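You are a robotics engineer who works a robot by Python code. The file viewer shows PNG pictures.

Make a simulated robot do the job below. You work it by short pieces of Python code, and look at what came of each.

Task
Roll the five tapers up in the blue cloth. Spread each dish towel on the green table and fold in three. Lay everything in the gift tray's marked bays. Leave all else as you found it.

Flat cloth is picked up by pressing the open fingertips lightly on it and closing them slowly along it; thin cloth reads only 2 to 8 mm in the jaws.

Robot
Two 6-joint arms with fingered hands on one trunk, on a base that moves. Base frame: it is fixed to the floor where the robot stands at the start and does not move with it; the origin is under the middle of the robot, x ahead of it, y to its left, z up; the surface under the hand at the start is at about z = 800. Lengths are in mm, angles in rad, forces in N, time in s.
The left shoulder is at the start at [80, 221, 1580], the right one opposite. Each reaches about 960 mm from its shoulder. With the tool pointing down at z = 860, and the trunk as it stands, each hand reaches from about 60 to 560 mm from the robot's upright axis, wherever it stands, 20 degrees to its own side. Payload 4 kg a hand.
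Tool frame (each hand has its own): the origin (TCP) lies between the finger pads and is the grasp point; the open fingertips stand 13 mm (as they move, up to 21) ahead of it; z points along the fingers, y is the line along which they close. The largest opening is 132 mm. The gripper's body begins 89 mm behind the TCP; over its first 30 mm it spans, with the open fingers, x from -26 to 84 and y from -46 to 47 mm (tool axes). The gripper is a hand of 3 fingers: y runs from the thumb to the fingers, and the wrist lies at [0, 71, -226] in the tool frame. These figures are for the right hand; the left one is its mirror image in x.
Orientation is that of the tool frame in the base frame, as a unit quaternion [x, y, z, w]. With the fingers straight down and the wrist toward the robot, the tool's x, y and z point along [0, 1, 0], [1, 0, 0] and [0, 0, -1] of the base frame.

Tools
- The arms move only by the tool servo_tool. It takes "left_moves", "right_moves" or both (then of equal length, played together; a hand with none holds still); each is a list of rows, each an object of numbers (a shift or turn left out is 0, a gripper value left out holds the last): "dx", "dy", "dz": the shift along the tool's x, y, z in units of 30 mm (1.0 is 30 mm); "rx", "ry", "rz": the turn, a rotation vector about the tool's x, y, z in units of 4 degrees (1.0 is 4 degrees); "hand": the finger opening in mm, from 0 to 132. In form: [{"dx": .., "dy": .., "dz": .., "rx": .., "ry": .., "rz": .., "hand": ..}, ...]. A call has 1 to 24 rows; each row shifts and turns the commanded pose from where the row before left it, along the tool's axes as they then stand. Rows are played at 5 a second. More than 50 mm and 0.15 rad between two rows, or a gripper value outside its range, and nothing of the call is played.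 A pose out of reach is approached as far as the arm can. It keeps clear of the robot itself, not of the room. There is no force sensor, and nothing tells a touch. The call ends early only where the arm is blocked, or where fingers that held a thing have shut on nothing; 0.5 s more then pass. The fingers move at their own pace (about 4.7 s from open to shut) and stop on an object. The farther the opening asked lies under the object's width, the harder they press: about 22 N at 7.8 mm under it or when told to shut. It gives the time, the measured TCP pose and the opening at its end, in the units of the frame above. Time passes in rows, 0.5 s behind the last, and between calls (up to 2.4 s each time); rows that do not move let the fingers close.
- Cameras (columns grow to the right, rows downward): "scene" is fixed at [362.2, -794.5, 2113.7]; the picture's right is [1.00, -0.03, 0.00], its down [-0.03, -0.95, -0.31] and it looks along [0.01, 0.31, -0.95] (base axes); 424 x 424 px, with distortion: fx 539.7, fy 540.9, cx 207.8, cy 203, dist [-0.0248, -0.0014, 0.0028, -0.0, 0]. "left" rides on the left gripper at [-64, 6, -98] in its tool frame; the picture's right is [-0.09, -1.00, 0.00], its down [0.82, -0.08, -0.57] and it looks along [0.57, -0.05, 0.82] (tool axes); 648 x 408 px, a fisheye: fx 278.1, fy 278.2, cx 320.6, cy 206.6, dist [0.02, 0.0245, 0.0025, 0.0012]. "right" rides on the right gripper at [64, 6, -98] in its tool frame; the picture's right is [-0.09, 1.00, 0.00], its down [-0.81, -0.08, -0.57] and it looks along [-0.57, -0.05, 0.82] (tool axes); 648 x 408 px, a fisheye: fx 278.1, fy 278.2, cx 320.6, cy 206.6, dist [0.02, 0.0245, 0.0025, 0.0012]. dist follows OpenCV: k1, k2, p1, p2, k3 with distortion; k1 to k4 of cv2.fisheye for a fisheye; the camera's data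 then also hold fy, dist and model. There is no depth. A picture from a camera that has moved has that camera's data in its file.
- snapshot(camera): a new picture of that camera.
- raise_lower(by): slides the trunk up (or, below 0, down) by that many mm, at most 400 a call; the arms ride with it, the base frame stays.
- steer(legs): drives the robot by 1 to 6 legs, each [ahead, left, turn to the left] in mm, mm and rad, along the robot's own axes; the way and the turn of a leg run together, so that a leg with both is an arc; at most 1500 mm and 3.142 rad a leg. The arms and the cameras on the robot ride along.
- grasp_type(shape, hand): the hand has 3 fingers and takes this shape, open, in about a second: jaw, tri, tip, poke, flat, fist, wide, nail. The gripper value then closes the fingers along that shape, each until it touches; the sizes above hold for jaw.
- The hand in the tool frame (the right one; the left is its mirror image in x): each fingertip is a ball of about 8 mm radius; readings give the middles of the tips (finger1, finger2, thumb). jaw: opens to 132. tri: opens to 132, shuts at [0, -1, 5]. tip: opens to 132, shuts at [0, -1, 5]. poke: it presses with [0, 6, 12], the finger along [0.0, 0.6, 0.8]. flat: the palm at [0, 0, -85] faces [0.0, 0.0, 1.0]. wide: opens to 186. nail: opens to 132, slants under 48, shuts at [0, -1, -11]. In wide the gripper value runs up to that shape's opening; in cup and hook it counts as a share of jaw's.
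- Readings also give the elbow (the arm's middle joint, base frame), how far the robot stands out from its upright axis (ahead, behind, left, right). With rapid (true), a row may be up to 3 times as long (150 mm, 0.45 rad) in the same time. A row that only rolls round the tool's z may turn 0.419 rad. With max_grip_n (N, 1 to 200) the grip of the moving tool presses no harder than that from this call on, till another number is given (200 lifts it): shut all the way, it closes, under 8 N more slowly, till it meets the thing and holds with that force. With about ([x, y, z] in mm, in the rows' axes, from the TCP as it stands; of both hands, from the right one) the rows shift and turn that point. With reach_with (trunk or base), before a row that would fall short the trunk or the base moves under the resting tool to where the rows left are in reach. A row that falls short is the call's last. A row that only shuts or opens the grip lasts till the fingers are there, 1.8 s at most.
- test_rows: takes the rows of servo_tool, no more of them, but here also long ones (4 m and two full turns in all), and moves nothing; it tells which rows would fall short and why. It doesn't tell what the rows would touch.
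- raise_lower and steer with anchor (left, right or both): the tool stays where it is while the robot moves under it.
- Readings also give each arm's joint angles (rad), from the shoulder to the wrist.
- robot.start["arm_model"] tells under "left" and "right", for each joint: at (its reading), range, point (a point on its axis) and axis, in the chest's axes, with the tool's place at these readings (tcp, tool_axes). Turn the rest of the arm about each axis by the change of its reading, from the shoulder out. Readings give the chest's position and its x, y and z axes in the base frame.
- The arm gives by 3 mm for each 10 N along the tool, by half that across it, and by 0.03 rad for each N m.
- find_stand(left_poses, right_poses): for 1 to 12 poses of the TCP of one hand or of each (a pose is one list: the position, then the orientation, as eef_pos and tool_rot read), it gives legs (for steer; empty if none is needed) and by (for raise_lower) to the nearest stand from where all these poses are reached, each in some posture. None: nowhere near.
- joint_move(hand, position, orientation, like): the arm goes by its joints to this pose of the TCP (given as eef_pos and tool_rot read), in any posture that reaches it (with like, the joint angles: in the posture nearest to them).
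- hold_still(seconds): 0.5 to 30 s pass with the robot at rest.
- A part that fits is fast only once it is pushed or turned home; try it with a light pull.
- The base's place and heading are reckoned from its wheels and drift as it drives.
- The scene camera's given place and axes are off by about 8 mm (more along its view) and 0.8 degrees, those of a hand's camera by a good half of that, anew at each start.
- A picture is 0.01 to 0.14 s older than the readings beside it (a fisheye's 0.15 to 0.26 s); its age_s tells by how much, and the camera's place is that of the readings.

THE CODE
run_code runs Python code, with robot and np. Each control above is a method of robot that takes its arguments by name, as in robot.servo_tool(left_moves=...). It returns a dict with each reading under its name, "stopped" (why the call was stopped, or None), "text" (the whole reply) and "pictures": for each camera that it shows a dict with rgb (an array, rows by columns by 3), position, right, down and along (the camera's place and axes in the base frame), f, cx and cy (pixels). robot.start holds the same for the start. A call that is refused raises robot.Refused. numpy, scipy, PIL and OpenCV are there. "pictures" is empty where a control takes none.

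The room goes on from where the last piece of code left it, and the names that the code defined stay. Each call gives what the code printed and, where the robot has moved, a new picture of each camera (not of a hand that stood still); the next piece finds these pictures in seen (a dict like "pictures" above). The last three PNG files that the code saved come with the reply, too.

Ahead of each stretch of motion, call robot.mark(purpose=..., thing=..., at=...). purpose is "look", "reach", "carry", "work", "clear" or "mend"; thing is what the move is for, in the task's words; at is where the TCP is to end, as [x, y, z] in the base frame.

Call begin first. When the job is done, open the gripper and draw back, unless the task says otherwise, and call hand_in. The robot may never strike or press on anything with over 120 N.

Request:
begin()

```text
The code runs in /workdir/runs/start0.
time: 0.0
left_eef_pos: [566.6, -31.3, 986.1]
left_tool_rot: [0.707, 0.707, 0.0, -0.001]
left_gripper_width: 131.8
left_shape: jaw
left_fingertips: [[-12.4, 73.2, 5.1], [11.6, 74.0, 5.0], [-0.4, -74.2, 4.2]]
left_joint angles: [-0.424, 0.761, 0.0, 0.562, 0.29, -1.958, 0.445]
left_elbow: [341.0, 103.0, 1335.0]
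right_eef_pos: [413.5, -480.8, 917.0]
right_tool_rot: [0.707, 0.707, -0.001, -0.001]
right_gripper_width: 131.8
right_shape: jaw
right_fingertips: [[11.9, 73.9, 4.1], [-11.7, 73.9, 5.2], [-0.1, -75.6, 3.6]]
right_joint angles: [0.572, 0.293, 0.0, 1.133, -0.393, -2.005, -0.632]
right_elbow: [201.0, -299.0, 1232.0]
trunk travel left (down, up): [-833.0, 7.0]
robot x, y, heading: [-2.2, -3.9, 0.005]
stands out: [700.0, 290.0, 310.0, 540.0]
chest position: [4.5, -2.2, 1580.0]
chest axes: [[1.0, 0.0, -0.0028], [0.0, 1.0, 0.0014], [0.0028, -0.0014, 1.0]]
at 0 s; pictures: scene, right, left
```

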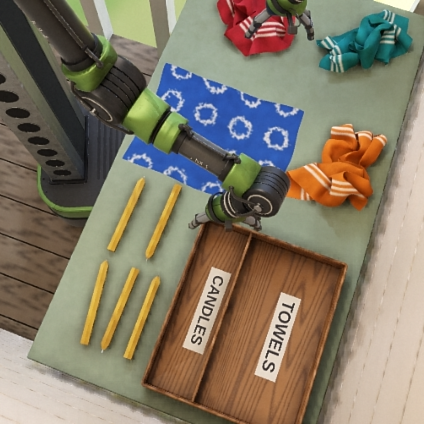

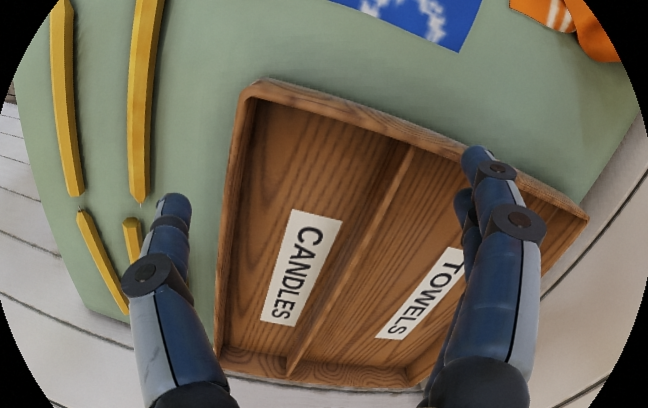

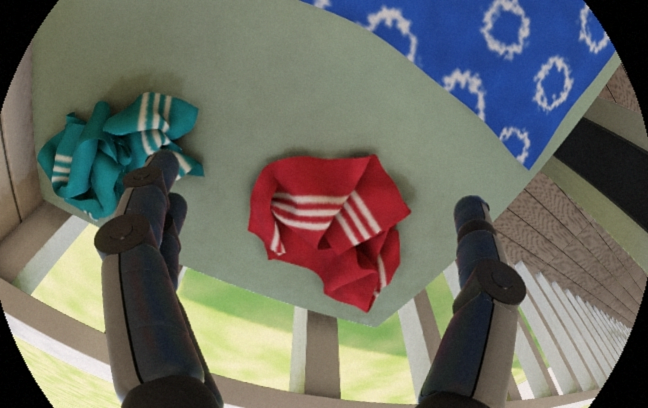

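```python
import numpy as np, cv2, json
from PIL import Image
from scipy.spatial.transform import Rotation as Rot
st=robot.start
for k,v in st.items():
    if k not in('pictures','text'): print(k, v)
for c,p in st['pictures'].items():
    print(c,{k:v for k,v in p.items() if k!='rgb'})
im=Image.fromarray(st['pictures']['scene']['rgb']).resize((1272,1272),Image.LANCZOS); im.save('scene_big.png')
```

```text
stopped None
time 0.0
left_eef_pos [566.6, -31.3, 986.1]
left_tool_rot [0.707, 0.707, 0.0, -0.001]
left_gripper_width 131.8
left_shape jaw
left_fingertips [[-12.4, 73.2, 5.1], [11.6, 74.0, 5.0], [-0.4, -74.2, 4.2]]
left_joint angles [-0.424, 0.761, 0.0, 0.562, 0.29, -1.958, 0.445]
left_elbow [341.0, 103.0, 1335.0]
right_eef_pos [413.5, -480.8, 917.0]
right_tool_rot [0.707, 0.707, -0.001, -0.001]
right_gripper_width 131.8
right_shape jaw
right_fingertips [[11.9, 73.9, 4.1], [-11.7, 73.9, 5.2], [-0.1, -75.6, 3.6]]
right_joint angles [0.572, 0.293, 0.0, 1.133, -0.393, -2.005, -0.632]
right_elbow [201.0, -299.0, 1232.0]
trunk travel left (down, up) [-833.0, 7.0]
robot x, y, heading [-2.2, -3.9, 0.005]
stands out [700.0, 290.0, 310.0, 540.0]
chest position [4.5, -2.2, 1580.0]
chest axes [[1.0, 0.0, -0.0028], [0.0, 1.0, 0.0014], [0.0028, -0.0014, 1.0]]
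arm_model {'left': {'at': [-0.42499, 0.76079, 0.0, 0.56112, 0.28955, -1.95774, 0.44558], 'range': [[-1.8675, 1.8675], [-1.15192, 2.16421], [0.0, 0.0], [0.03491, 2.56563], [-2.86234, 2.86234], [-2.00713, 2.00713], [-3.00197, 3.00197]], 'point': [[75.2, 223.1, 103.7], [75.5, 223.0, 0.1], [146.4, 190.9, -81.2], [336.8, 104.7, -244.5], [425.1, 64.8, -307.9], [630.6, -28.2, -364.5], [585.9, -28.3, -418.3]], 'axis': [[-0.0028, 0.0014, 1.0], [-0.4123, -0.9111, 0.0001], [0.0, 0.0, 0.0], [-0.4123, -0.9111, 0.0001], [-0.8837, 0.3999, 0.2432], [-0.3318, -0.9018, 0.277], [0.6392, 0.001, 0.769]], 'slides': [False, False, False, False, False, False, False], 'tcp': [561.0, -28.6, -590.4], 'tool_axes': [[0.0005, 1.0, -0.0017], [1.0, -0.0005, 0.0046], [0.0046, -0.0017, -1.0]]}, 'right': {'at': [0.57247, 0.29234, 0.0, 1.13254, -0.3934, -2.00608, -0.63198], 'range': [[-1.8675, 1.8675], [-1.15192, 2.16421], [0.0, 0.0], [0.03491, 2.56563], [-2.86234, 2.86234], [-2.00713, 2.00713], [-3.00197, 3.00197]], 'point': [[75.2, -218.5, 104.3], [75.5, -218.7, 0.7], [103.1, -236.4, -107.0], [197.9, -297.4, -347.0], [284.4, -353.1, -400.2], [477.9, -477.8, -433.2], [433.2, -477.9, -487.1]], 'axis': [[0.0028, -0.0014, -1.0], [-0.5417, -0.8405, -0.0004], [0.0, 0.0, 0.0], [-0.5417, -0.8405, -0.0004], [0.832, -0.5362, -0.1422], [-0.4546, -0.806, 0.3791], [-0.6391, -0.0013, -0.7691]], 'slides': [False, False, False, False, False, False, False], 'tcp': [408.3, -478.3, -659.2], 'tool_axes': [[0.0003, 1.0, -0.0019], [1.0, -0.0003, 0.0048], [0.0048, -0.0019, -1.0]]}}
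scene {'position': array([ 362.2, -794.5, 2113.7]), 'right': array([ 0.9995, -0.032 ,  0.    ]), 'down': array([-0.0305, -0.9518, -0.3053]), 'along': array([ 0.0098,  0.3051, -0.9523]), 'f': 539.7, 'cx': 207.8, 'cy': 203.0, 'fy': 540.9, 'dist': array([-0.0248, -0.0014,  0.0028, -0.    ,  0.    ]), 'model': 'radial', 'age_s': 0.087}
right {'position': array([ 419.6, -416.6, 1014.6]), 'right': array([ 0.9957, -0.0935, -0.0023]), 'down': array([-0.0752, -0.8158,  0.5734]), 'along': array([-0.0554, -0.5708, -0.8193]), 'f': 278.1, 'cx': 320.6, 'cy': 206.6, 'fy': 278.2, 'dist': array([0.02  , 0.0245, 0.0025, 0.0012]), 'model': 'fisheye', 'age_s': 0.161}
left {'position': array([ 573.4,  -95.7, 1084.9]), 'right': array([-0.9957, -0.092 ,  0.002 ]), 'down': array([-0.0739,  0.8132,  0.5773]), 'along': array([-0.0548,  0.5747, -0.8165]), 'f': 278.1, 'cx': 320.6, 'cy': 206.6, 'fy': 278.2, 'dist': array([0.02  , 0.0245, 0.0025, 0.0012]), 'model': 'fisheye', 'age_s': 0.2}
at 0 s; pictures: scene_big.png
```

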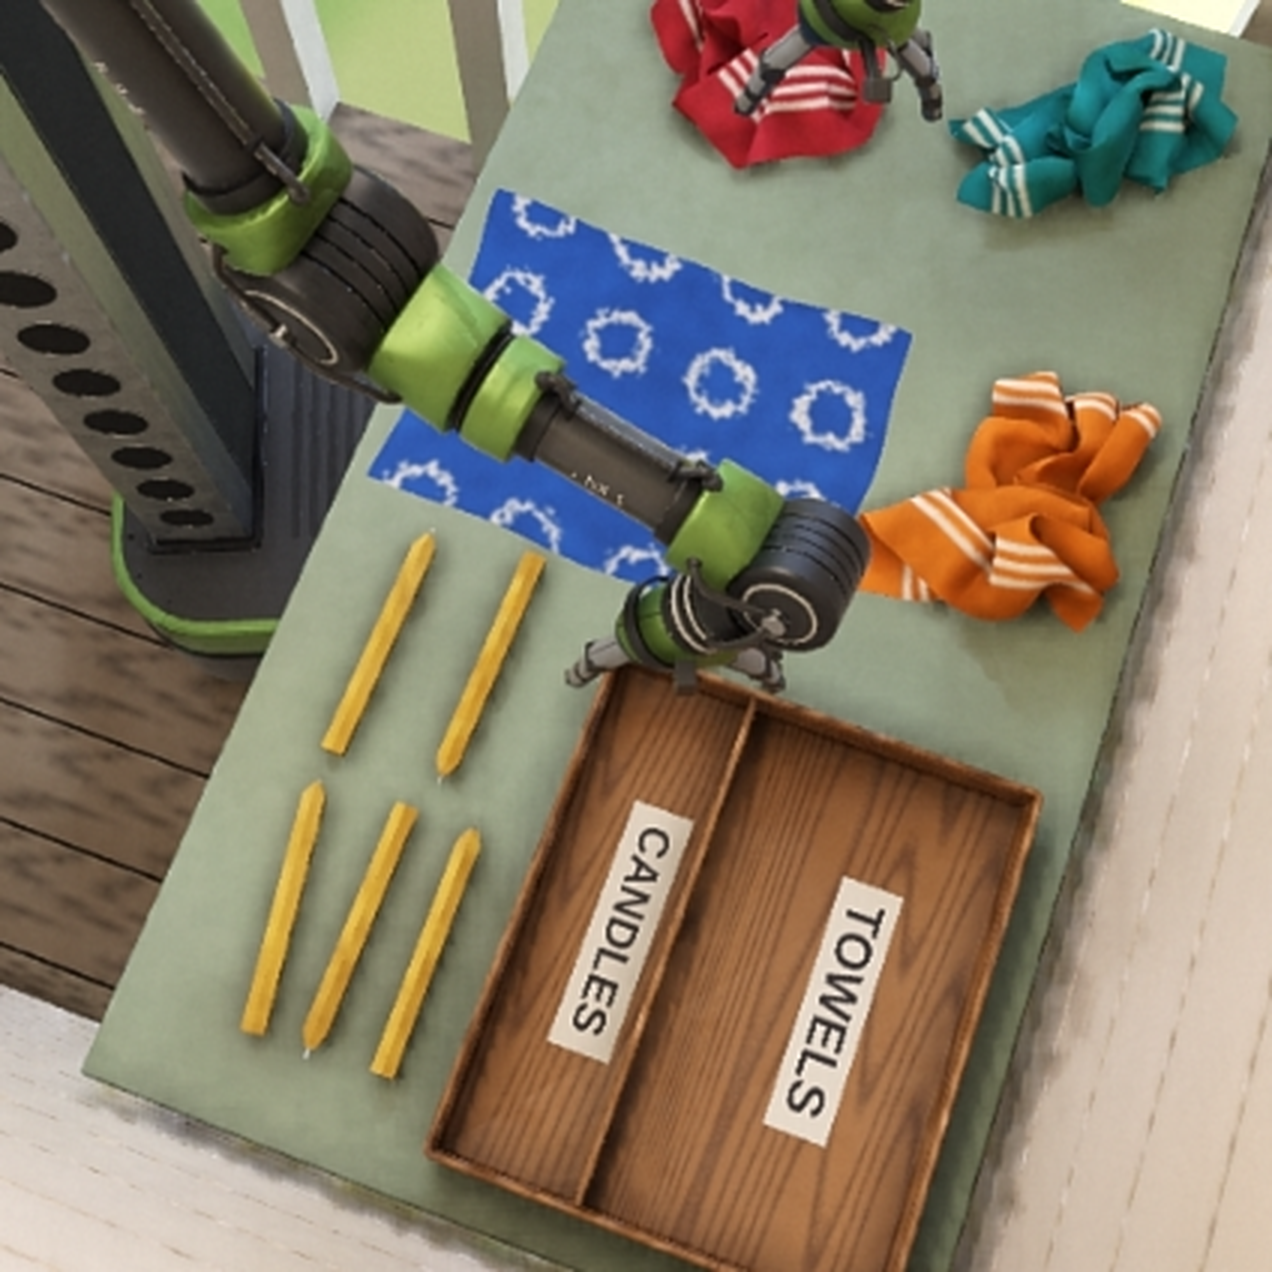

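```python
def proj(p,P):
    P=np.asarray(P,float); sh=P.shape[:-1]; P=P.reshape(-1,3)
    d=P-np.array(p['position']); X=d@np.array(p['right']);Y=d@np.array(p['down']);Z=d@np.array(p['along'])
    k=p['dist']
    if p['model']=='fisheye':
        r=np.hypot(X,Y); th=np.arctan2(r,Z); td=th*(1+k[0]*th**2+k[1]*th**4+k[2]*th**6+k[3]*th**8)
        s=td/np.maximum(r,1e-9); u=p['f']*X*s+p['cx']; v=p['fy']*Y*s+p['cy']
        u[th>1.45]=-1e4
    else:
        x=X/Z;y=Y/Z;r2=x*x+y*y; c=1+k[0]*r2+k[1]*r2*r2+k[4]*r2**3
        xd=x*c+2*k[2]*x*y+k[3]*(r2+2*x*x); yd=y*c+k[2]*(r2+2*y*y)+2*k[3]*x*y
        u=p['f']*xd+p['cx']; v=p['fy']*yd+p['cy']
    return np.stack([u,v],-1).reshape(sh+(2,))
def ray(p,u,v):
    K=np.array([[p['f'],0,p['cx']],[0,p['fy'],p['cy']],[0,0,1.]])
    if p['model']=='fisheye':
        x=(u-p['cx'])/p['f'];y=(v-p['cy'])/p['fy'];td=np.hypot(x,y);k=p['dist'];th=td
        for i in range(30):
            f=th*(1+k[0]*th**2+k[1]*th**4+k[2]*th**6+k[3]*th**8)-td
            th-=f/(1+3*k[0]*th**2+5*k[1]*th**4+7*k[2]*th**6+9*k[3]*th**8)
        d=np.array([np.sin(th)*x/max(td,1e-9),np.sin(th)*y/max(td,1e-9),np.cos(th)])
    else:
        q=cv2.undistortPoints(np.array([[[u,v]]],float),K,np.array(p['dist'],float))[0,0]; d=np.array([q[0],q[1],1.])
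    w=d[0]*np.array(p['right'])+d[1]*np.array(p['down'])+d[2]*np.array(p['along'])
    return w/np.linalg.norm(w)
def hit(p,u,v,z=800):
    w=ray(p,u,v);o=np.array(p['position']);return o+w*(z-o[2])/w[2]
def tri(obs):
    A=np.zeros((3,3));b=np.zeros(3)
    for p,u,v in obs:
        w=ray(p,u,v);M=np.eye(3)-np.outer(w,w);A+=M;b+=M@np.array(p['position'])
    X=np.linalg.solve(A,b)
    return X,[np.round(proj(p,X)-[u,v],1) for p,u,v in obs]
S0=st['pictures']['scene'];L0=st['pictures']['left'];R0=st['pictures']['right']
def S3(u,v): return (u+.5)/3-.5,(v+.5)/3-.5
for n,uv in dict(tablecorner=(83,1072),edge1=(370,410),edge2=(558,3),far1=(1270,130),far2=(945,1270),cl1=(497,188),cl2=(912,333),cl3=(368,475),side=(600,1265),farside=(1270,50),farside2=(1120,3)).items():
    print(n,hit(S0,*S3(*uv)).round(1))
for c,p in st['pictures'].items():
    if c!='scene': Image.fromarray(p['rgb']).resize((1296,816),Image.LANCZOS).save(c+'_big.png')
```

```text
tablecorner [ -60.2 -738.3  800. ]
edge1 [ 155.7 -180.1  800. ]
edge2 [330.9 248.7 800. ]
far1 [1004.    85.4  800. ]
far2 [ 601.2 -903.   800. ]
cl1 [270.1  42.8 800. ]
cl2 [ 643.9 -119.5  800. ]
cl3 [ 155.1 -242.4  800. ]
side [ 340.7 -890.8  800. ]
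farside [1018.7  175.5  800. ]
farside2 [879.8 233.3 800. ]
at 0 s; pictures: right_big.png, left_big.png
```

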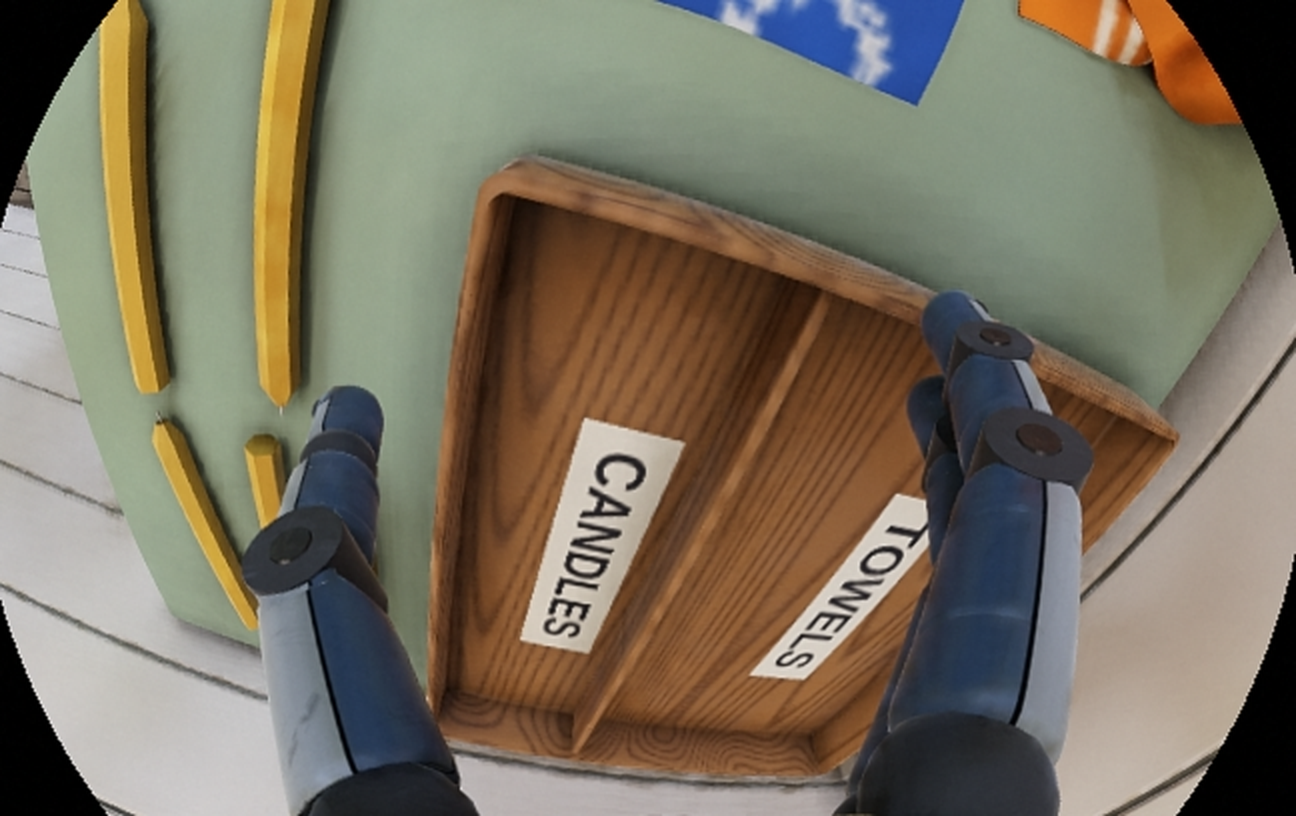

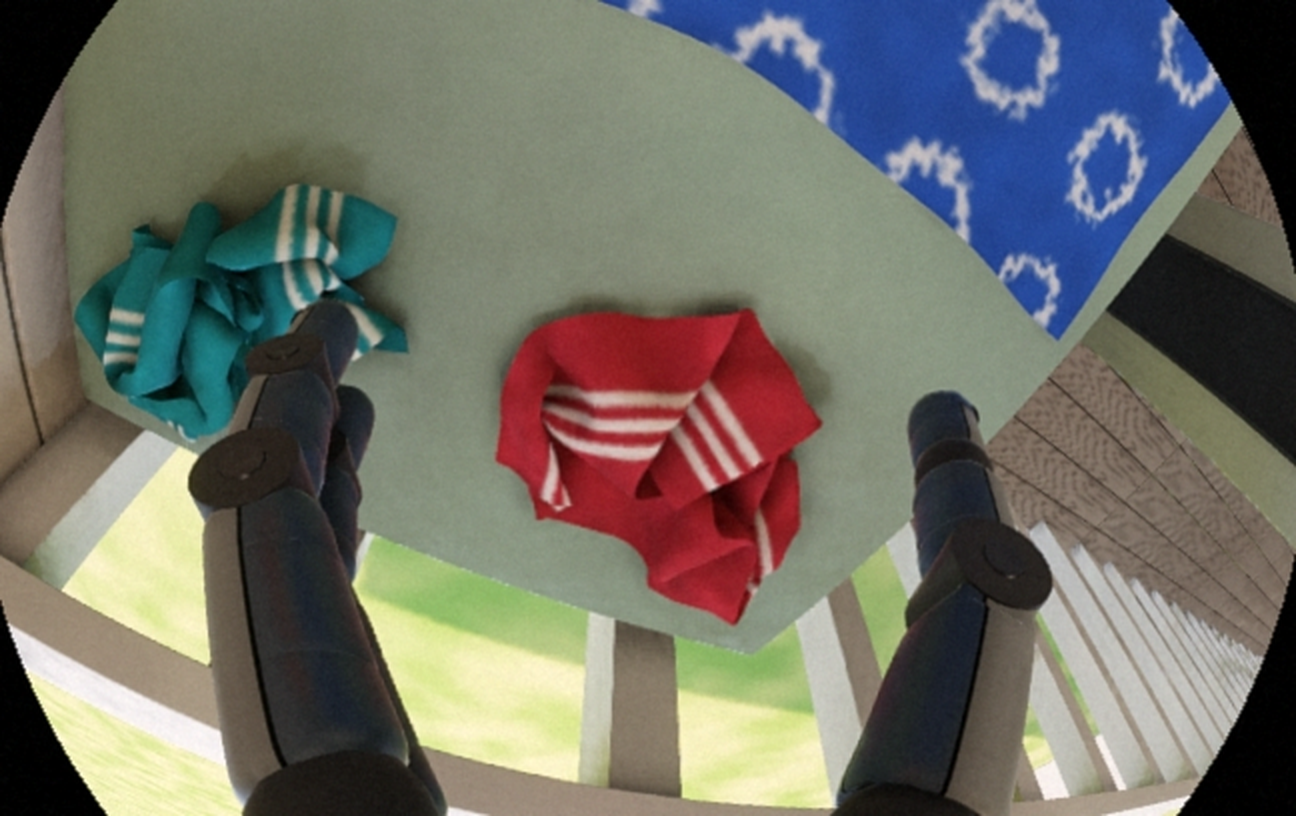

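```python
TH=np.radians(-21.6)
eA=np.array([np.cos(TH),np.sin(TH),0]);eB=np.array([-np.sin(TH),np.cos(TH),0]);eZ=np.array([0,0,1.])
MT=np.stack([eA,eB,eZ],1)
def W(a,b=None,z=None):
    v=np.array(a if b is None else [a,b,z],float); return v@MT.T
def T(P): return np.asarray(P,float)@MT
def ortho(p,a0,a1,b0,b1,z=800,s=1.0,grid=50,name=None,marks=None):
    # picture: up = +A (away), left = +B
    H=int((a1-a0)*s);Wd=int((b1-b0)*s)
    bb,aa=np.meshgrid(b1-(np.arange(Wd)+.5)/s,a1-(np.arange(H)+.5)/s)
    P=W(np.stack([aa,bb,np.full_like(aa,z)],-1))
    uv=proj(p,P).astype(np.float32)
    im=cv2.remap(np.ascontiguousarray(p['rgb']),uv[...,0],uv[...,1],cv2.INTER_CUBIC)
    if grid:
        ov=im.copy()
        for a in np.arange(np.ceil(a0/grid)*grid,a1,grid):
            y=int((a1-a)*s);cv2.line(ov,(0,y),(Wd,y),(255,255,255),1)
        for b in np.arange(np.ceil(b0/grid)*grid,b1,grid):
            x=int((b1-b)*s);cv2.line(ov,(x,0),(x,H),(255,255,255),1)
        im=cv2.addWeighted(ov,.25,im,.75,0)
        for a in np.arange(np.ceil(a0/grid)*grid,a1,grid):
            y=int((a1-a)*s);cv2.putText(im,str(int(a)),(2,y-2),0,.42,(255,255,0),1,cv2.LINE_AA)
        for b in np.arange(np.ceil(b0/grid)*grid,b1,grid):
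            x=int((b1-b)*s);cv2.putText(im,str(int(b)),(x+2,12),0,.42,(255,255,0),1,cv2.LINE_AA)
    if marks is not None:
        for m in marks:
            cv2.drawMarker(im,(int((b1-m[1])*s),int((a1-m[0])*s)),(255,0,255),cv2.MARKER_CROSS,12,1)
    if name: Image.fromarray(im).save(name)
    return im
ortho(S0,100,1000,-800,650,name='o_s.png');ortho(L0,100,1000,-200,650,s=1.3,name='o_l.png');ortho(R0,100,1000,-800,100,s=1.3,name='o_r.png');
```

```text
at 0 s; pictures: o_s.png, o_l.png, o_r.png
```

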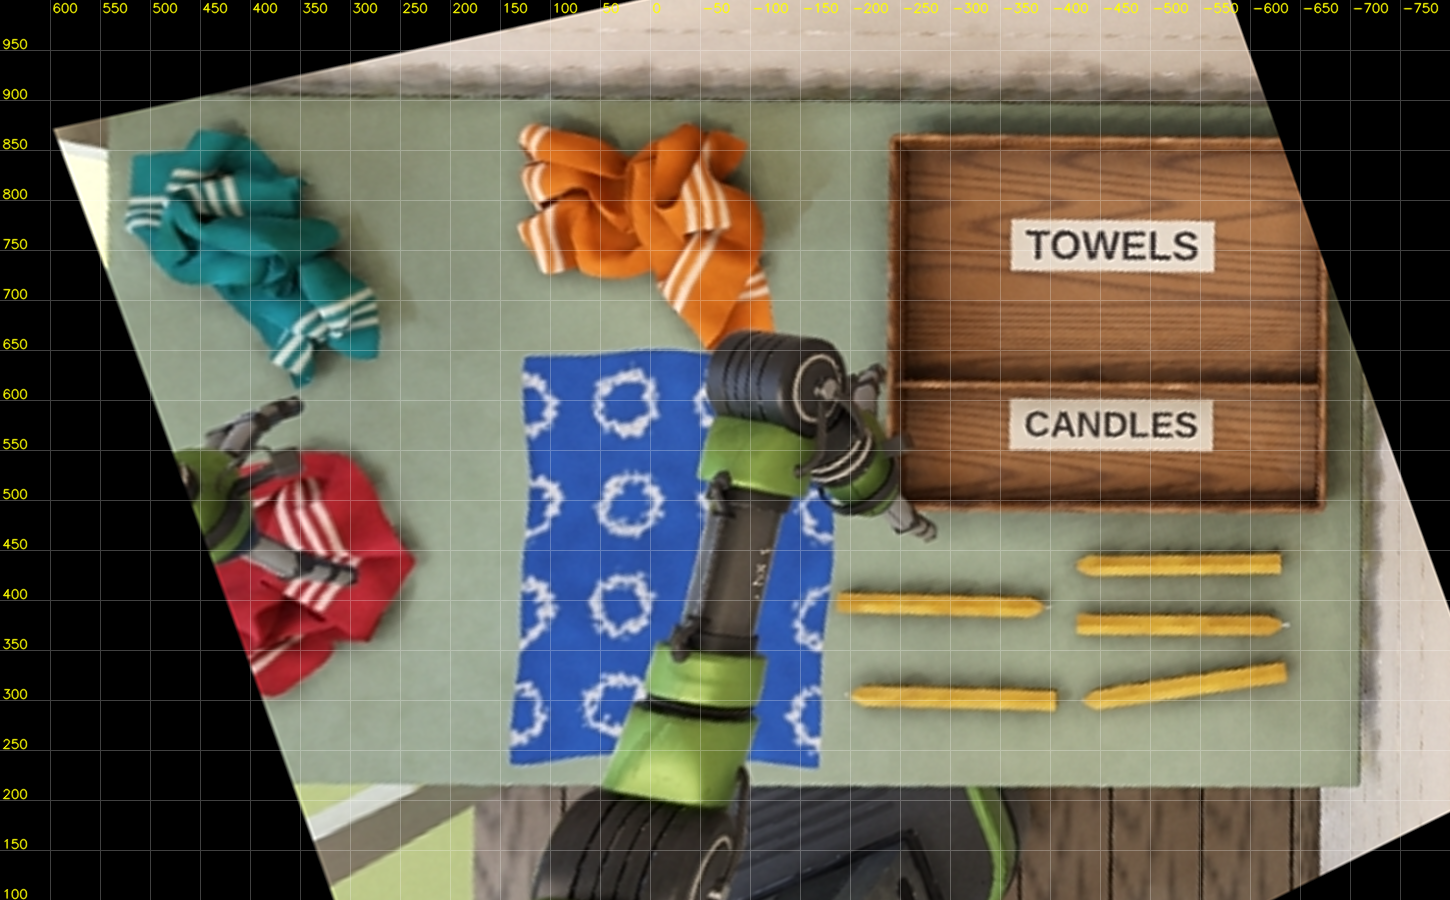

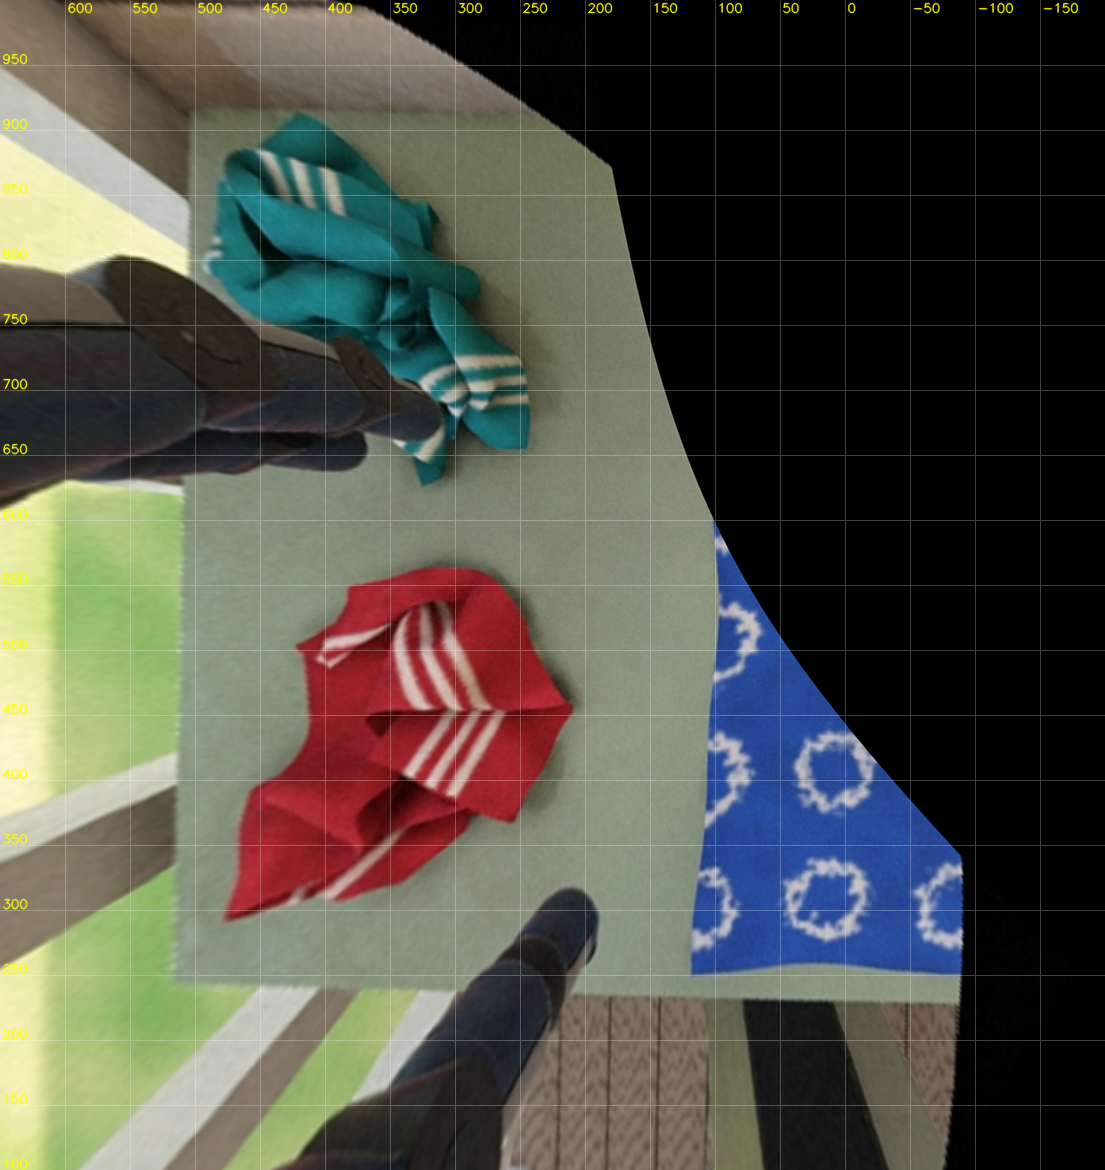

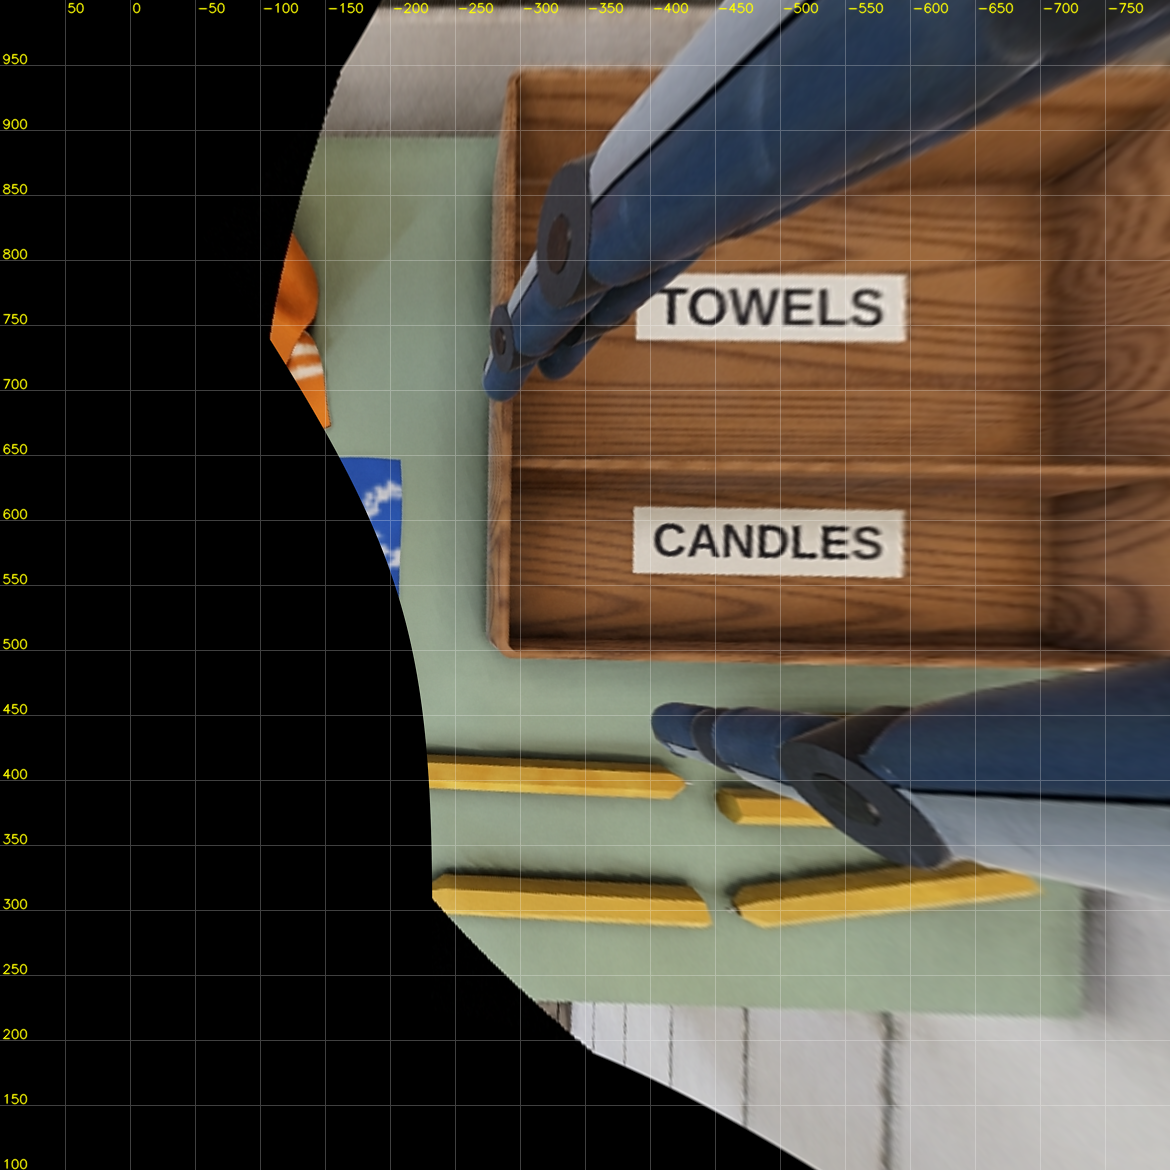

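```python
AM=st['arm_model']; JI=[0,1,3,4,5,6]
class Arm:
    def __init__(s,m):
        s.q0=np.array(m['at'])[JI];s.rng=np.array(m['range'])[JI];s.pt=np.array(m['point'])[JI];ax=np.array(m['axis'])[JI];s.ax=ax/np.linalg.norm(ax,axis=1)[:,None]
        s.tcp=np.array(m['tcp']);s.R=Rot.from_matrix(np.array(m['tool_axes']).T).as_matrix()
    def fk(s,q,full=False):
        R=np.eye(3);t=np.zeros(3);pts=[];axs=[]
        for i in range(6):
            pts.append(R@s.pt[i]+t);axs.append(R@s.ax[i])
            a=s.ax[i];th=q[i]-s.q0[i];K=np.array([[0,-a[2],a[1]],[a[2],0,-a[0]],[-a[1],a[0],0]])
            Ri=np.eye(3)+np.sin(th)*K+(1-np.cos(th))*K@K
            t=t+R@(s.pt[i]-Ri@s.pt[i]);R=R@Ri
        p=R@s.tcp+t;Rt=R@s.R
        return (p,Rt,np.array(pts),np.array(axs)) if full else (p,Rt)
    def ik(s,p,R,q,it=60):
        q=np.array(q,float)
        for k in range(it):
            pc,Rc,pts,axs=s.fk(q,True)
            e=np.r_[p-pc,300*Rot.from_matrix(R@Rc.T).as_rotvec()]
            if np.linalg.norm(e)<.2:break
            J=np.vstack([np.cross(axs,pc-pts).T,300*axs.T])
            dq=J.T@np.linalg.solve(J@J.T+(25+0.3*np.linalg.norm(e))*np.eye(6),e)
            m=np.abs(dq).max()
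            if m>.4:dq*=.4/m
            q=np.clip(q+dq,s.rng[:,0],s.rng[:,1])
        return q,np.linalg.norm(e)
    def margin(s,q): return np.minimum(q-s.rng[:,0],s.rng[:,1]-q).min()
ARM={h:Arm(AM[h]) for h in('left','right')}
def toolR(yaw,tilt=0,tdir=0):
    """tool down, tool y at angle yaw (deg) from +A toward +B; then fingers tipped by tilt (deg) toward table direction tdir"""
    y=np.cos(np.radians(yaw))*eA+np.sin(np.radians(yaw))*eB;z=-eZ;x=np.cross(y,z)
    R=np.stack([x,y,z],1)
    d=np.cos(np.radians(tdir))*eA+np.sin(np.radians(tdir))*eB
    return Rot.from_rotvec(np.cross(-eZ,d)*np.radians(tilt)).as_matrix()@R
def chest(a,b,head,z):
    return W(a,b,z),Rot.from_euler('z',head).as_matrix()
def best_ik(h,P,R,ch):
    c,C=ch;p=C.T@(P-c);Rl=C.T@R;A=ARM[h];out=[]
    for j5 in(-1.2,0,1.2):
      for j7 in(-2.2,0,2.2):
        q,e=A.ik(p,Rl,[0,.6,.9,j5,-1.2,j7])
        if e<1 and not any(np.abs(q-o).max()<.05 for o in out):out.append(q)
    return out
for zc in(1580,1400,1250):
  ch=chest(0,0,TH,zc)
  for h,a,b in(('right',310,-560),('right',440,-550),('right',350,-50),('right',570,-480),('right',750,-480),('left',750,350),('left',260,80)):
    for yaw in(0,180,90,-90):
        s=best_ik(h,W(a,b,810),toolR(yaw),ch)
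        print(zc,h,a,b,yaw,[q.round(2).tolist() for q in s])
```

```text
1580 right 310 -560 0 [[0.84, 0.44, 0.53, -0.5, -1.5, -0.67]]
1580 right 310 -560 180 [[1.13, 0.12, 1.02, 0.78, -0.96, 1.61]]
1580 right 310 -560 90 [[0.86, 0.06, 1.09, -0.7, -0.72, -2.0]]
1580 right 310 -560 -90 []
1580 right 440 -550 0 []
1580 right 440 -550 180 [[0.85, 0.36, 0.67, 0.83, -0.71, 1.74]]
1580 right 440 -550 90 [[0.62, 0.39, 0.63, -0.86, -0.76, -1.63]]
1580 right 440 -550 -90 []
1580 right 350 -50 0 [[-0.46, 0.14, 0.99, 0.3, -1.77, 0.42]]
1580 right 350 -50 180 [[-0.7, -0.19, 1.36, -0.68, -0.71, -2.02]]
1580 right 350 -50 90 [[-0.72, 0.08, 1.07, -0.5, -1.65, -0.76]]
1580 right 350 -50 -90 [[-0.35, -0.13, 1.29, 0.77, -1.05, 1.56]]
1580 right 570 -480 0 []
1580 right 570 -480 180 []
1580 right 570 -480 90 []
1580 right 570 -480 -90 []
1580 right 750 -480 0 []
1580 right 750 -480 180 []
1580 right 750 -480 90 []
1580 right 750 -480 -90 []
1580 left 750 350 0 []
1580 left 750 350 180 []
1580 left 750 350 90 []
1580 left 750 350 -90 []
1580 left 260 80 0 [[-0.51, -0.13, 1.29, 0.33, -1.79, 0.48]]
1580 left 260 80 180 [[-0.9, -0.4, 1.51, -0.77, -0.8, -1.78]]
1580 left 260 80 90 [[-0.37, -0.36, 1.49, 0.79, -1.0, 1.55]]
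1580 left 260 80 -90 [[-0.86, -0.15, 1.32, -0.44, -1.72, -0.65]]
1400 right 310 -560 0 []
1400 right 310 -560 180 [[1.13, -0.01, 1.72, 0.63, -1.4, 2.01]]
1400 right 310 -560 90 [[0.86, -0.07, 1.78, -0.47, -1.19, -2.37]]
1400 right 310 -560 -90 []
1400 right 440 -550 0 []
1400 right 440 -550 180 [[0.85, 0.16, 1.51, 0.54, -1.22, 2.23]]
1400 right 440 -550 90 [[0.62, 0.18, 1.5, -0.58, -1.27, -2.13]]
1400 right 440 -550 -90 []
1400 right 350 -50 0 []
1400 right 350 -50 180 [[-0.69, -0.32, 2.0, -0.46, -1.16, -2.38]]
1400 right 350 -50 90 []
1400 right 350 -50 -90 [[-0.35, -0.24, 1.95, 0.66, -1.46, 1.92]]
1400 right 570 -480 0 [[0.43, 0.95, 0.19, -0.28, -1.78, -0.4]]
1400 right 570 -480 180 [[0.55, 0.32, 1.3, 0.4, -1.04, 2.49]]
1400 right 570 -480 90 [[0.37, 0.42, 1.15, -0.66, -1.34, -1.86]]
1400 right 570 -480 -90 [[0.59, 0.68, 0.71, 0.58, -1.79, 0.99]]
1400 right 750 -480 0 []
1400 right 750 -480 180 []
1400 right 750 -480 90 []
1400 right 750 -480 -90 []
1400 left 750 350 0 []
1400 left 750 350 180 [[0.21, 0.83, 0.43, 0.24, -0.59, 2.78]]
1400 left 750 350 90 []
1400 left 750 350 -90 []
1400 left 260 80 0 []
1400 left 260 80 180 [[-0.9, -0.54, 2.15, -0.57, -1.2, -2.14]]
1400 left 260 80 90 [[-0.37, -0.5, 2.13, 0.65, -1.38, 1.9]]
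1400 left 260 80 -90 []
1250 right 310 -560 0 []
1250 right 310 -560 180 [[1.12, 0.09, 2.06, 0.63, -1.76, 2.26]]
1250 right 310 -560 90 [[0.86, 0.04, 2.12, -0.44, -1.59, -2.57]]
1250 right 310 -560 -90 []
1250 right 440 -550 0 []
1250 right 440 -550 180 [[0.85, 0.24, 1.85, 0.5, -1.59, 2.44]]
1250 right 440 -550 90 [[0.62, 0.26, 1.83, -0.55, -1.63, -2.36]]
1250 right 440 -550 -90 []
1250 right 350 -50 0 []
1250 right 350 -50 180 [[-0.69, -0.21, 2.37, -0.42, -1.59, -2.58]]
1250 right 350 -50 90 []
1250 right 350 -50 -90 [[-0.34, -0.14, 2.3, 0.68, -1.83, 2.21]]
1250 right 570 -480 0 []
1250 right 570 -480 180 [[0.55, 0.38, 1.65, 0.35, -1.42, 2.65]]
1250 right 570 -480 90 [[0.37, 0.46, 1.52, -0.65, -1.67, -2.11]]
1250 right 570 -480 -90 []
1250 right 750 -480 0 []
1250 right 750 -480 180 [[0.41, 0.88, 0.78, 0.3, -1.03, 2.66]]
1250 right 750 -480 90 []
1250 right 750 -480 -90 []
1250 left 750 350 0 []
1250 left 750 350 180 [[0.21, 0.72, 1.09, 0.15, -1.12, 2.92]]
1250 left 750 350 90 []
1250 left 750 350 -90 [[0.08, 0.99, 0.56, -0.7, -1.51, -1.63]]
1250 left 260 80 0 []
1250 left 260 80 180 [[-0.9, -0.46, 2.55, -0.53, -1.61, -2.4]]
1250 left 260 80 90 [[-0.37, -0.41, 2.52, 0.66, -1.77, 2.19]]
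1250 left 260 80 -90 []
at 0 s; pictures: none, as the robot has not moved
```

```python
def R2(u,v): return (u+.5)/2-.5,(v+.5)/2-.5
for z in (150,250):
    print(z,[hit(S0,*S3(*uv),z=z).round(0).tolist() for uv in[(115,500),(120,580),(165,635),(275,630),(150,545),(258,545),(262,350)]])
# fingertips as seen
for h,p in(('right',R0),('left',L0)):
    Rm=Rot.from_quat(st[h+'_tool_rot']).as_matrix();tips=np.array(st[h+'_fingertips'])@Rm.T+st[h+'_eef_pos']
    print(h,'hand cam',(proj(p,tips)*2+.5).round(0).tolist(),'scene',(proj(S0,tips)*3+1).round(0).tolist())
def crop(p,u0,v0,u1,v1,k,name):
    im=cv2.resize(np.ascontiguousarray(p['rgb'][v0:v1,u0:u1]),None,fx=k,fy=k,interpolation=cv2.INTER_CUBIC);Image.fromarray(im).save(name)
crop(R0,30,120,200,320,5,'c1.png')
for b0 in(0,-80,-150):
  for zc in(1580,1520,1460):
    ch=chest(0,b0,TH,zc);res=[]
    for a,b,z in((310,-555,810),(440,-550,810),(400,-320,810),(310,-330,810),(400,-45,810),(360,-45,830),(380,-300,900),(380,-45,900),(440,-550,880)):
        s=best_ik('right',W(a,b,z),toolR(0),ch);res.append(round(ARM['right'].margin(s[0]),2) if s else None)
    print(b0,zc,res)
```

```text
150 [[-278.0, 7.0, 150.0], [-264.0, -104.0, 150.0], [-202.0, -179.0, 150.0], [-62.0, -177.0, 150.0], [-228.0, -57.0, 150.0], [-88.0, -62.0, 150.0], [-94.0, 217.0, 150.0]]
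250 [[-245.0, -34.0, 250.0], [-232.0, -139.0, 250.0], [-173.0, -211.0, 250.0], [-40.0, -209.0, 250.0], [-198.0, -95.0, 250.0], [-65.0, -99.0, 250.0], [-70.0, 166.0, 250.0]]
right hand cam [[968.0, 320.0], [946.0, 405.0], [336.0, 417.0]] scene [[774.0, 679.0], [775.0, 709.0], [579.0, 700.0]]
left hand cam [[325.0, 313.0], [341.0, 401.0], [943.0, 408.0]] scene [[936.0, 146.0], [934.0, 120.0], [754.0, 137.0]]
0 1580 [np.float64(0.49), None, np.float64(0.22), np.float64(0.18), np.float64(0.3), np.float64(0.17), None, None, None]
0 1520 [np.float64(0.24), None, np.float64(0.0), None, np.float64(0.06), None, None, None, np.float64(0.09)]
0 1460 [np.float64(0.06), np.float64(0.13), None, None, None, None, None, None, None]
-80 1580 [np.float64(0.33), None, np.float64(0.19), np.float64(0.14), np.float64(0.31), np.float64(0.27), None, np.float64(0.04), np.float64(0.17)]
-80 1520 [np.float64(0.13), np.float64(0.21), None, None, np.float64(0.16), np.float64(0.07), None, None, None]
-80 1460 [None, None, None, None, None, None, None, None, None]
-150 1580 [np.float64(0.24), np.float64(0.25), np.float64(0.2), np.float64(0.14), None, np.float64(0.43), None, np.float64(0.15), np.float64(0.07)]
-150 1520 [np.float64(0.05), np.float64(0.11), None, None, np.float64(0.3), np.float64(0.17), None, None, None]
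-150 1460 [None, None, None, None, np.float64(0.06), None, None, None, None]
at 0 s; pictures: c1.png
```

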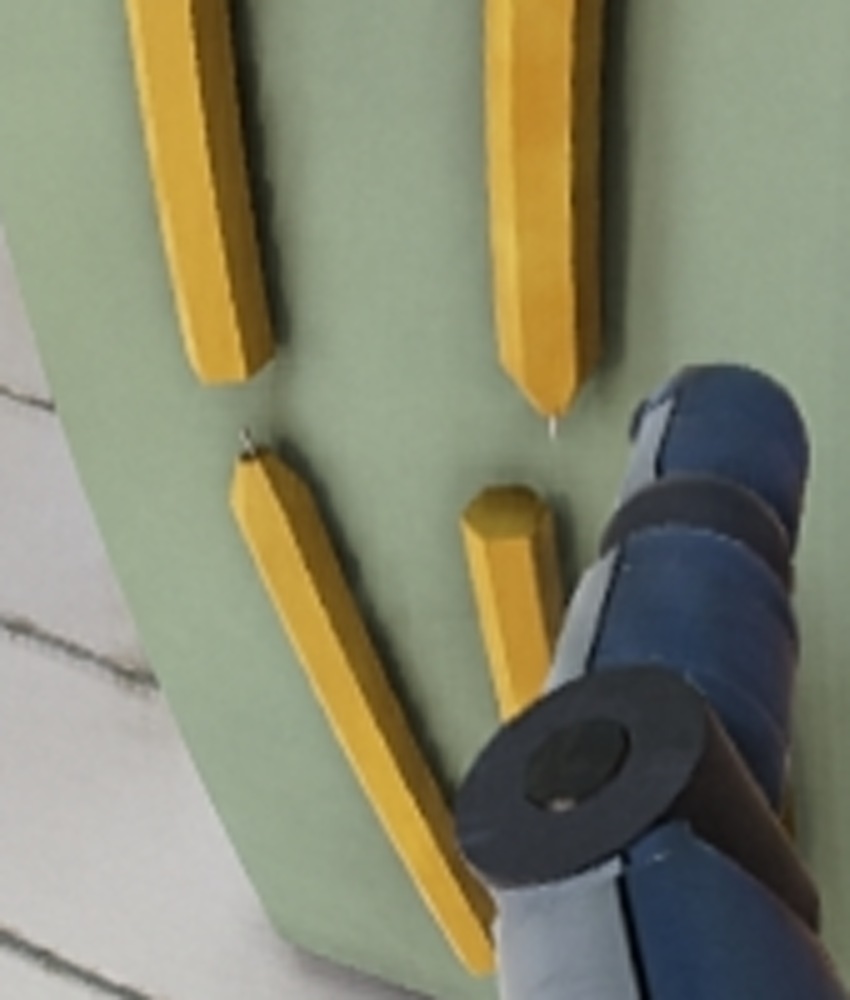

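```python
from scipy.interpolate import PchipInterpolator
from scipy.spatial.transform import Slerp
last=dict(st); PICS={}
def upd(r):
    global last
    last=r
    return r
def pose(h,r=None):
    r=r or last
    return np.array(r[h+'_eef_pos'],float),Rot.from_quat(r[h+'_tool_rot']).as_matrix()
def show(r=None):
    r=r or last
    for h in('left','right'):
        P,R=pose(h,r);y=T(R[:,1]);z=T(R[:,2])
        print(h,'T',T(P).round(1),'yaw %.1f'%np.degrees(np.arctan2(y[1],y[0])),'z',z.round(2),'w',r[h+'_gripper_width'],'q',np.array(r[h+'_joint angles'])[JI].tolist())
    print('t',r['time'],'base',r['robot x, y, heading'],'chest',r['chest position'],'stopped',r['stopped'])
def steer_to(a,b,head,anchor=None):
    x,y,h=last['robot x, y, heading'];d=W(a,b,0)[:2]-[x,y];th=head-h
    c,s=np.cos(h+th/2),np.sin(h+th/2);k=1 if abs(th)<1e-3 else (th/2)/np.sin(th/2)
    leg=[float(k*(c*d[0]+s*d[1])),float(k*(-s*d[0]+c*d[1])),float(th)]
    kw=dict(anchor=anchor) if anchor else {}
    return upd(robot.steer(legs=[leg],**kw))
for b0,zc in((-100,1550),(-100,1520),(-60,1520)):
    ch=chest(0,b0,TH,zc);res=[]
    for a,b,z,t in((310,-555,810,5),(440,-550,810,5),(400,-320,810,5),(310,-330,810,5),(400,-45,810,5),(360,-45,830,5),(260,-45,805,5),(380,-300,880,15),(380,-45,880,15),(440,-550,880,15)):
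        s=best_ik('right',W(a,b,z),toolR(0,t,0),ch);res.append((float(round(s[0][2],2)),float(round(s[0][4],2))) if s else None)
    print(b0,zc,res)
robot.mark(purpose='reach',thing='tapers',at=W(413,-560,917).tolist())
r=steer_to(0,-80,TH);show()
print(r['text'])
```

```text
-100 1550 [(1.23, -1.75), (0.73, -1.68), (1.21, -1.88), (1.47, -1.89), (0.8, -1.67), (1.08, -1.77), (1.24, -1.67), (1.68, -1.95), (1.38, -1.82), (1.29, -1.84)]
-100 1520 [(1.36, -1.84), (0.93, -1.81), (1.34, -1.98), (1.58, -1.98), (0.99, -1.79), (1.22, -1.87), (1.37, -1.76), None, (1.48, -1.9), (1.4, -1.93)]
-60 1520 [(1.27, -1.8), (0.8, -1.74), (1.33, -1.97), (1.57, -1.97), (1.09, -1.84), (1.31, -1.91), (1.45, -1.8), None, (1.56, -1.94), (1.31, -1.89)]
left T [ 568.5 -102.6  985.7] yaw 0.2 z [-0. -0. -1.] w 131.8 q [-0.424, 0.763, 0.555, 0.288, -1.957, 0.445]
right T [ 417.  -553.1  917.6] yaw 0.3 z [-0. -0. -1.] w 131.8 q [0.571, 0.293, 1.131, -0.393, -2.007, -0.632]
t 1.7 base [-27.3, -71.1, -0.377] chest [-21.7, -72.3, 1580.0] stopped None
time: 1.7
left_eef_pos: [490.8, -304.7, 985.7]
left_tool_rot: [0.826, 0.563, -0.001, -0.001]
left_gripper_width: 131.8
left_shape: jaw
left_fingertips: [[-12.4, 73.2, 5.1], [11.6, 74.0, 5.0], [-0.4, -74.2, 4.2]]
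left_joint angles: [-0.424, 0.763, 0.0, 0.555, 0.288, -1.957, 0.445]
left_elbow: [328.0, -100.0, 1335.0]
right_eef_pos: [184.1, -667.8, 917.6]
right_tool_rot: [0.826, 0.564, -0.001, -0.001]
right_gripper_width: 131.8
right_shape: jaw
right_fingertips: [[11.9, 73.9, 4.1], [-11.7, 73.9, 5.2], [-0.1, -75.6, 3.6]]
right_joint angles: [0.571, 0.293, 0.0, 1.131, -0.393, -2.007, -0.632]
right_elbow: [52.0, -423.0, 1232.0]
trunk travel left (down, up): [-833.0, 7.0]
robot x, y, heading: [-27.3, -71.1, -0.377]
stands out: [700.0, 290.0, 320.0, 530.0]
chest position: [-21.7, -72.3, 1580.0]
chest axes: [[0.9311, -0.3648, -0.0035], [0.3648, 0.9311, -0.0007], [0.0035, -0.0006, 1.0]]
at 2 s; pictures: scene, right, left
```

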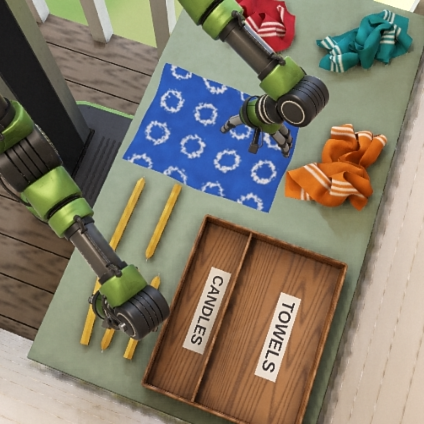

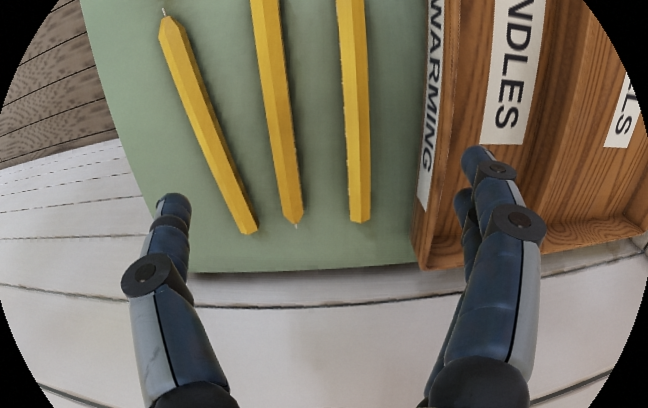

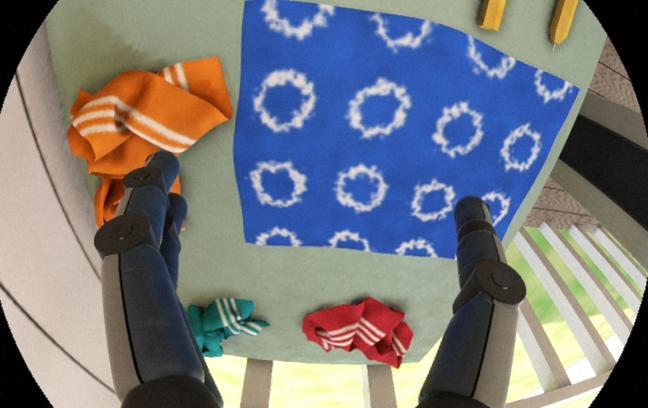

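```python
S1,L1,R1=seen['scene'],seen['left'],seen['right']
ortho(S1,150,950,-780,560,s=1.1,name='o_s.png');ortho(L1,150,950,-350,560,s=1.4,name='o_l.png');ortho(R1,200,700,-780,-380,s=2.5,name='o_r.png');
```

```text
at 2 s; pictures: o_s.png, o_l.png, o_r.png
```

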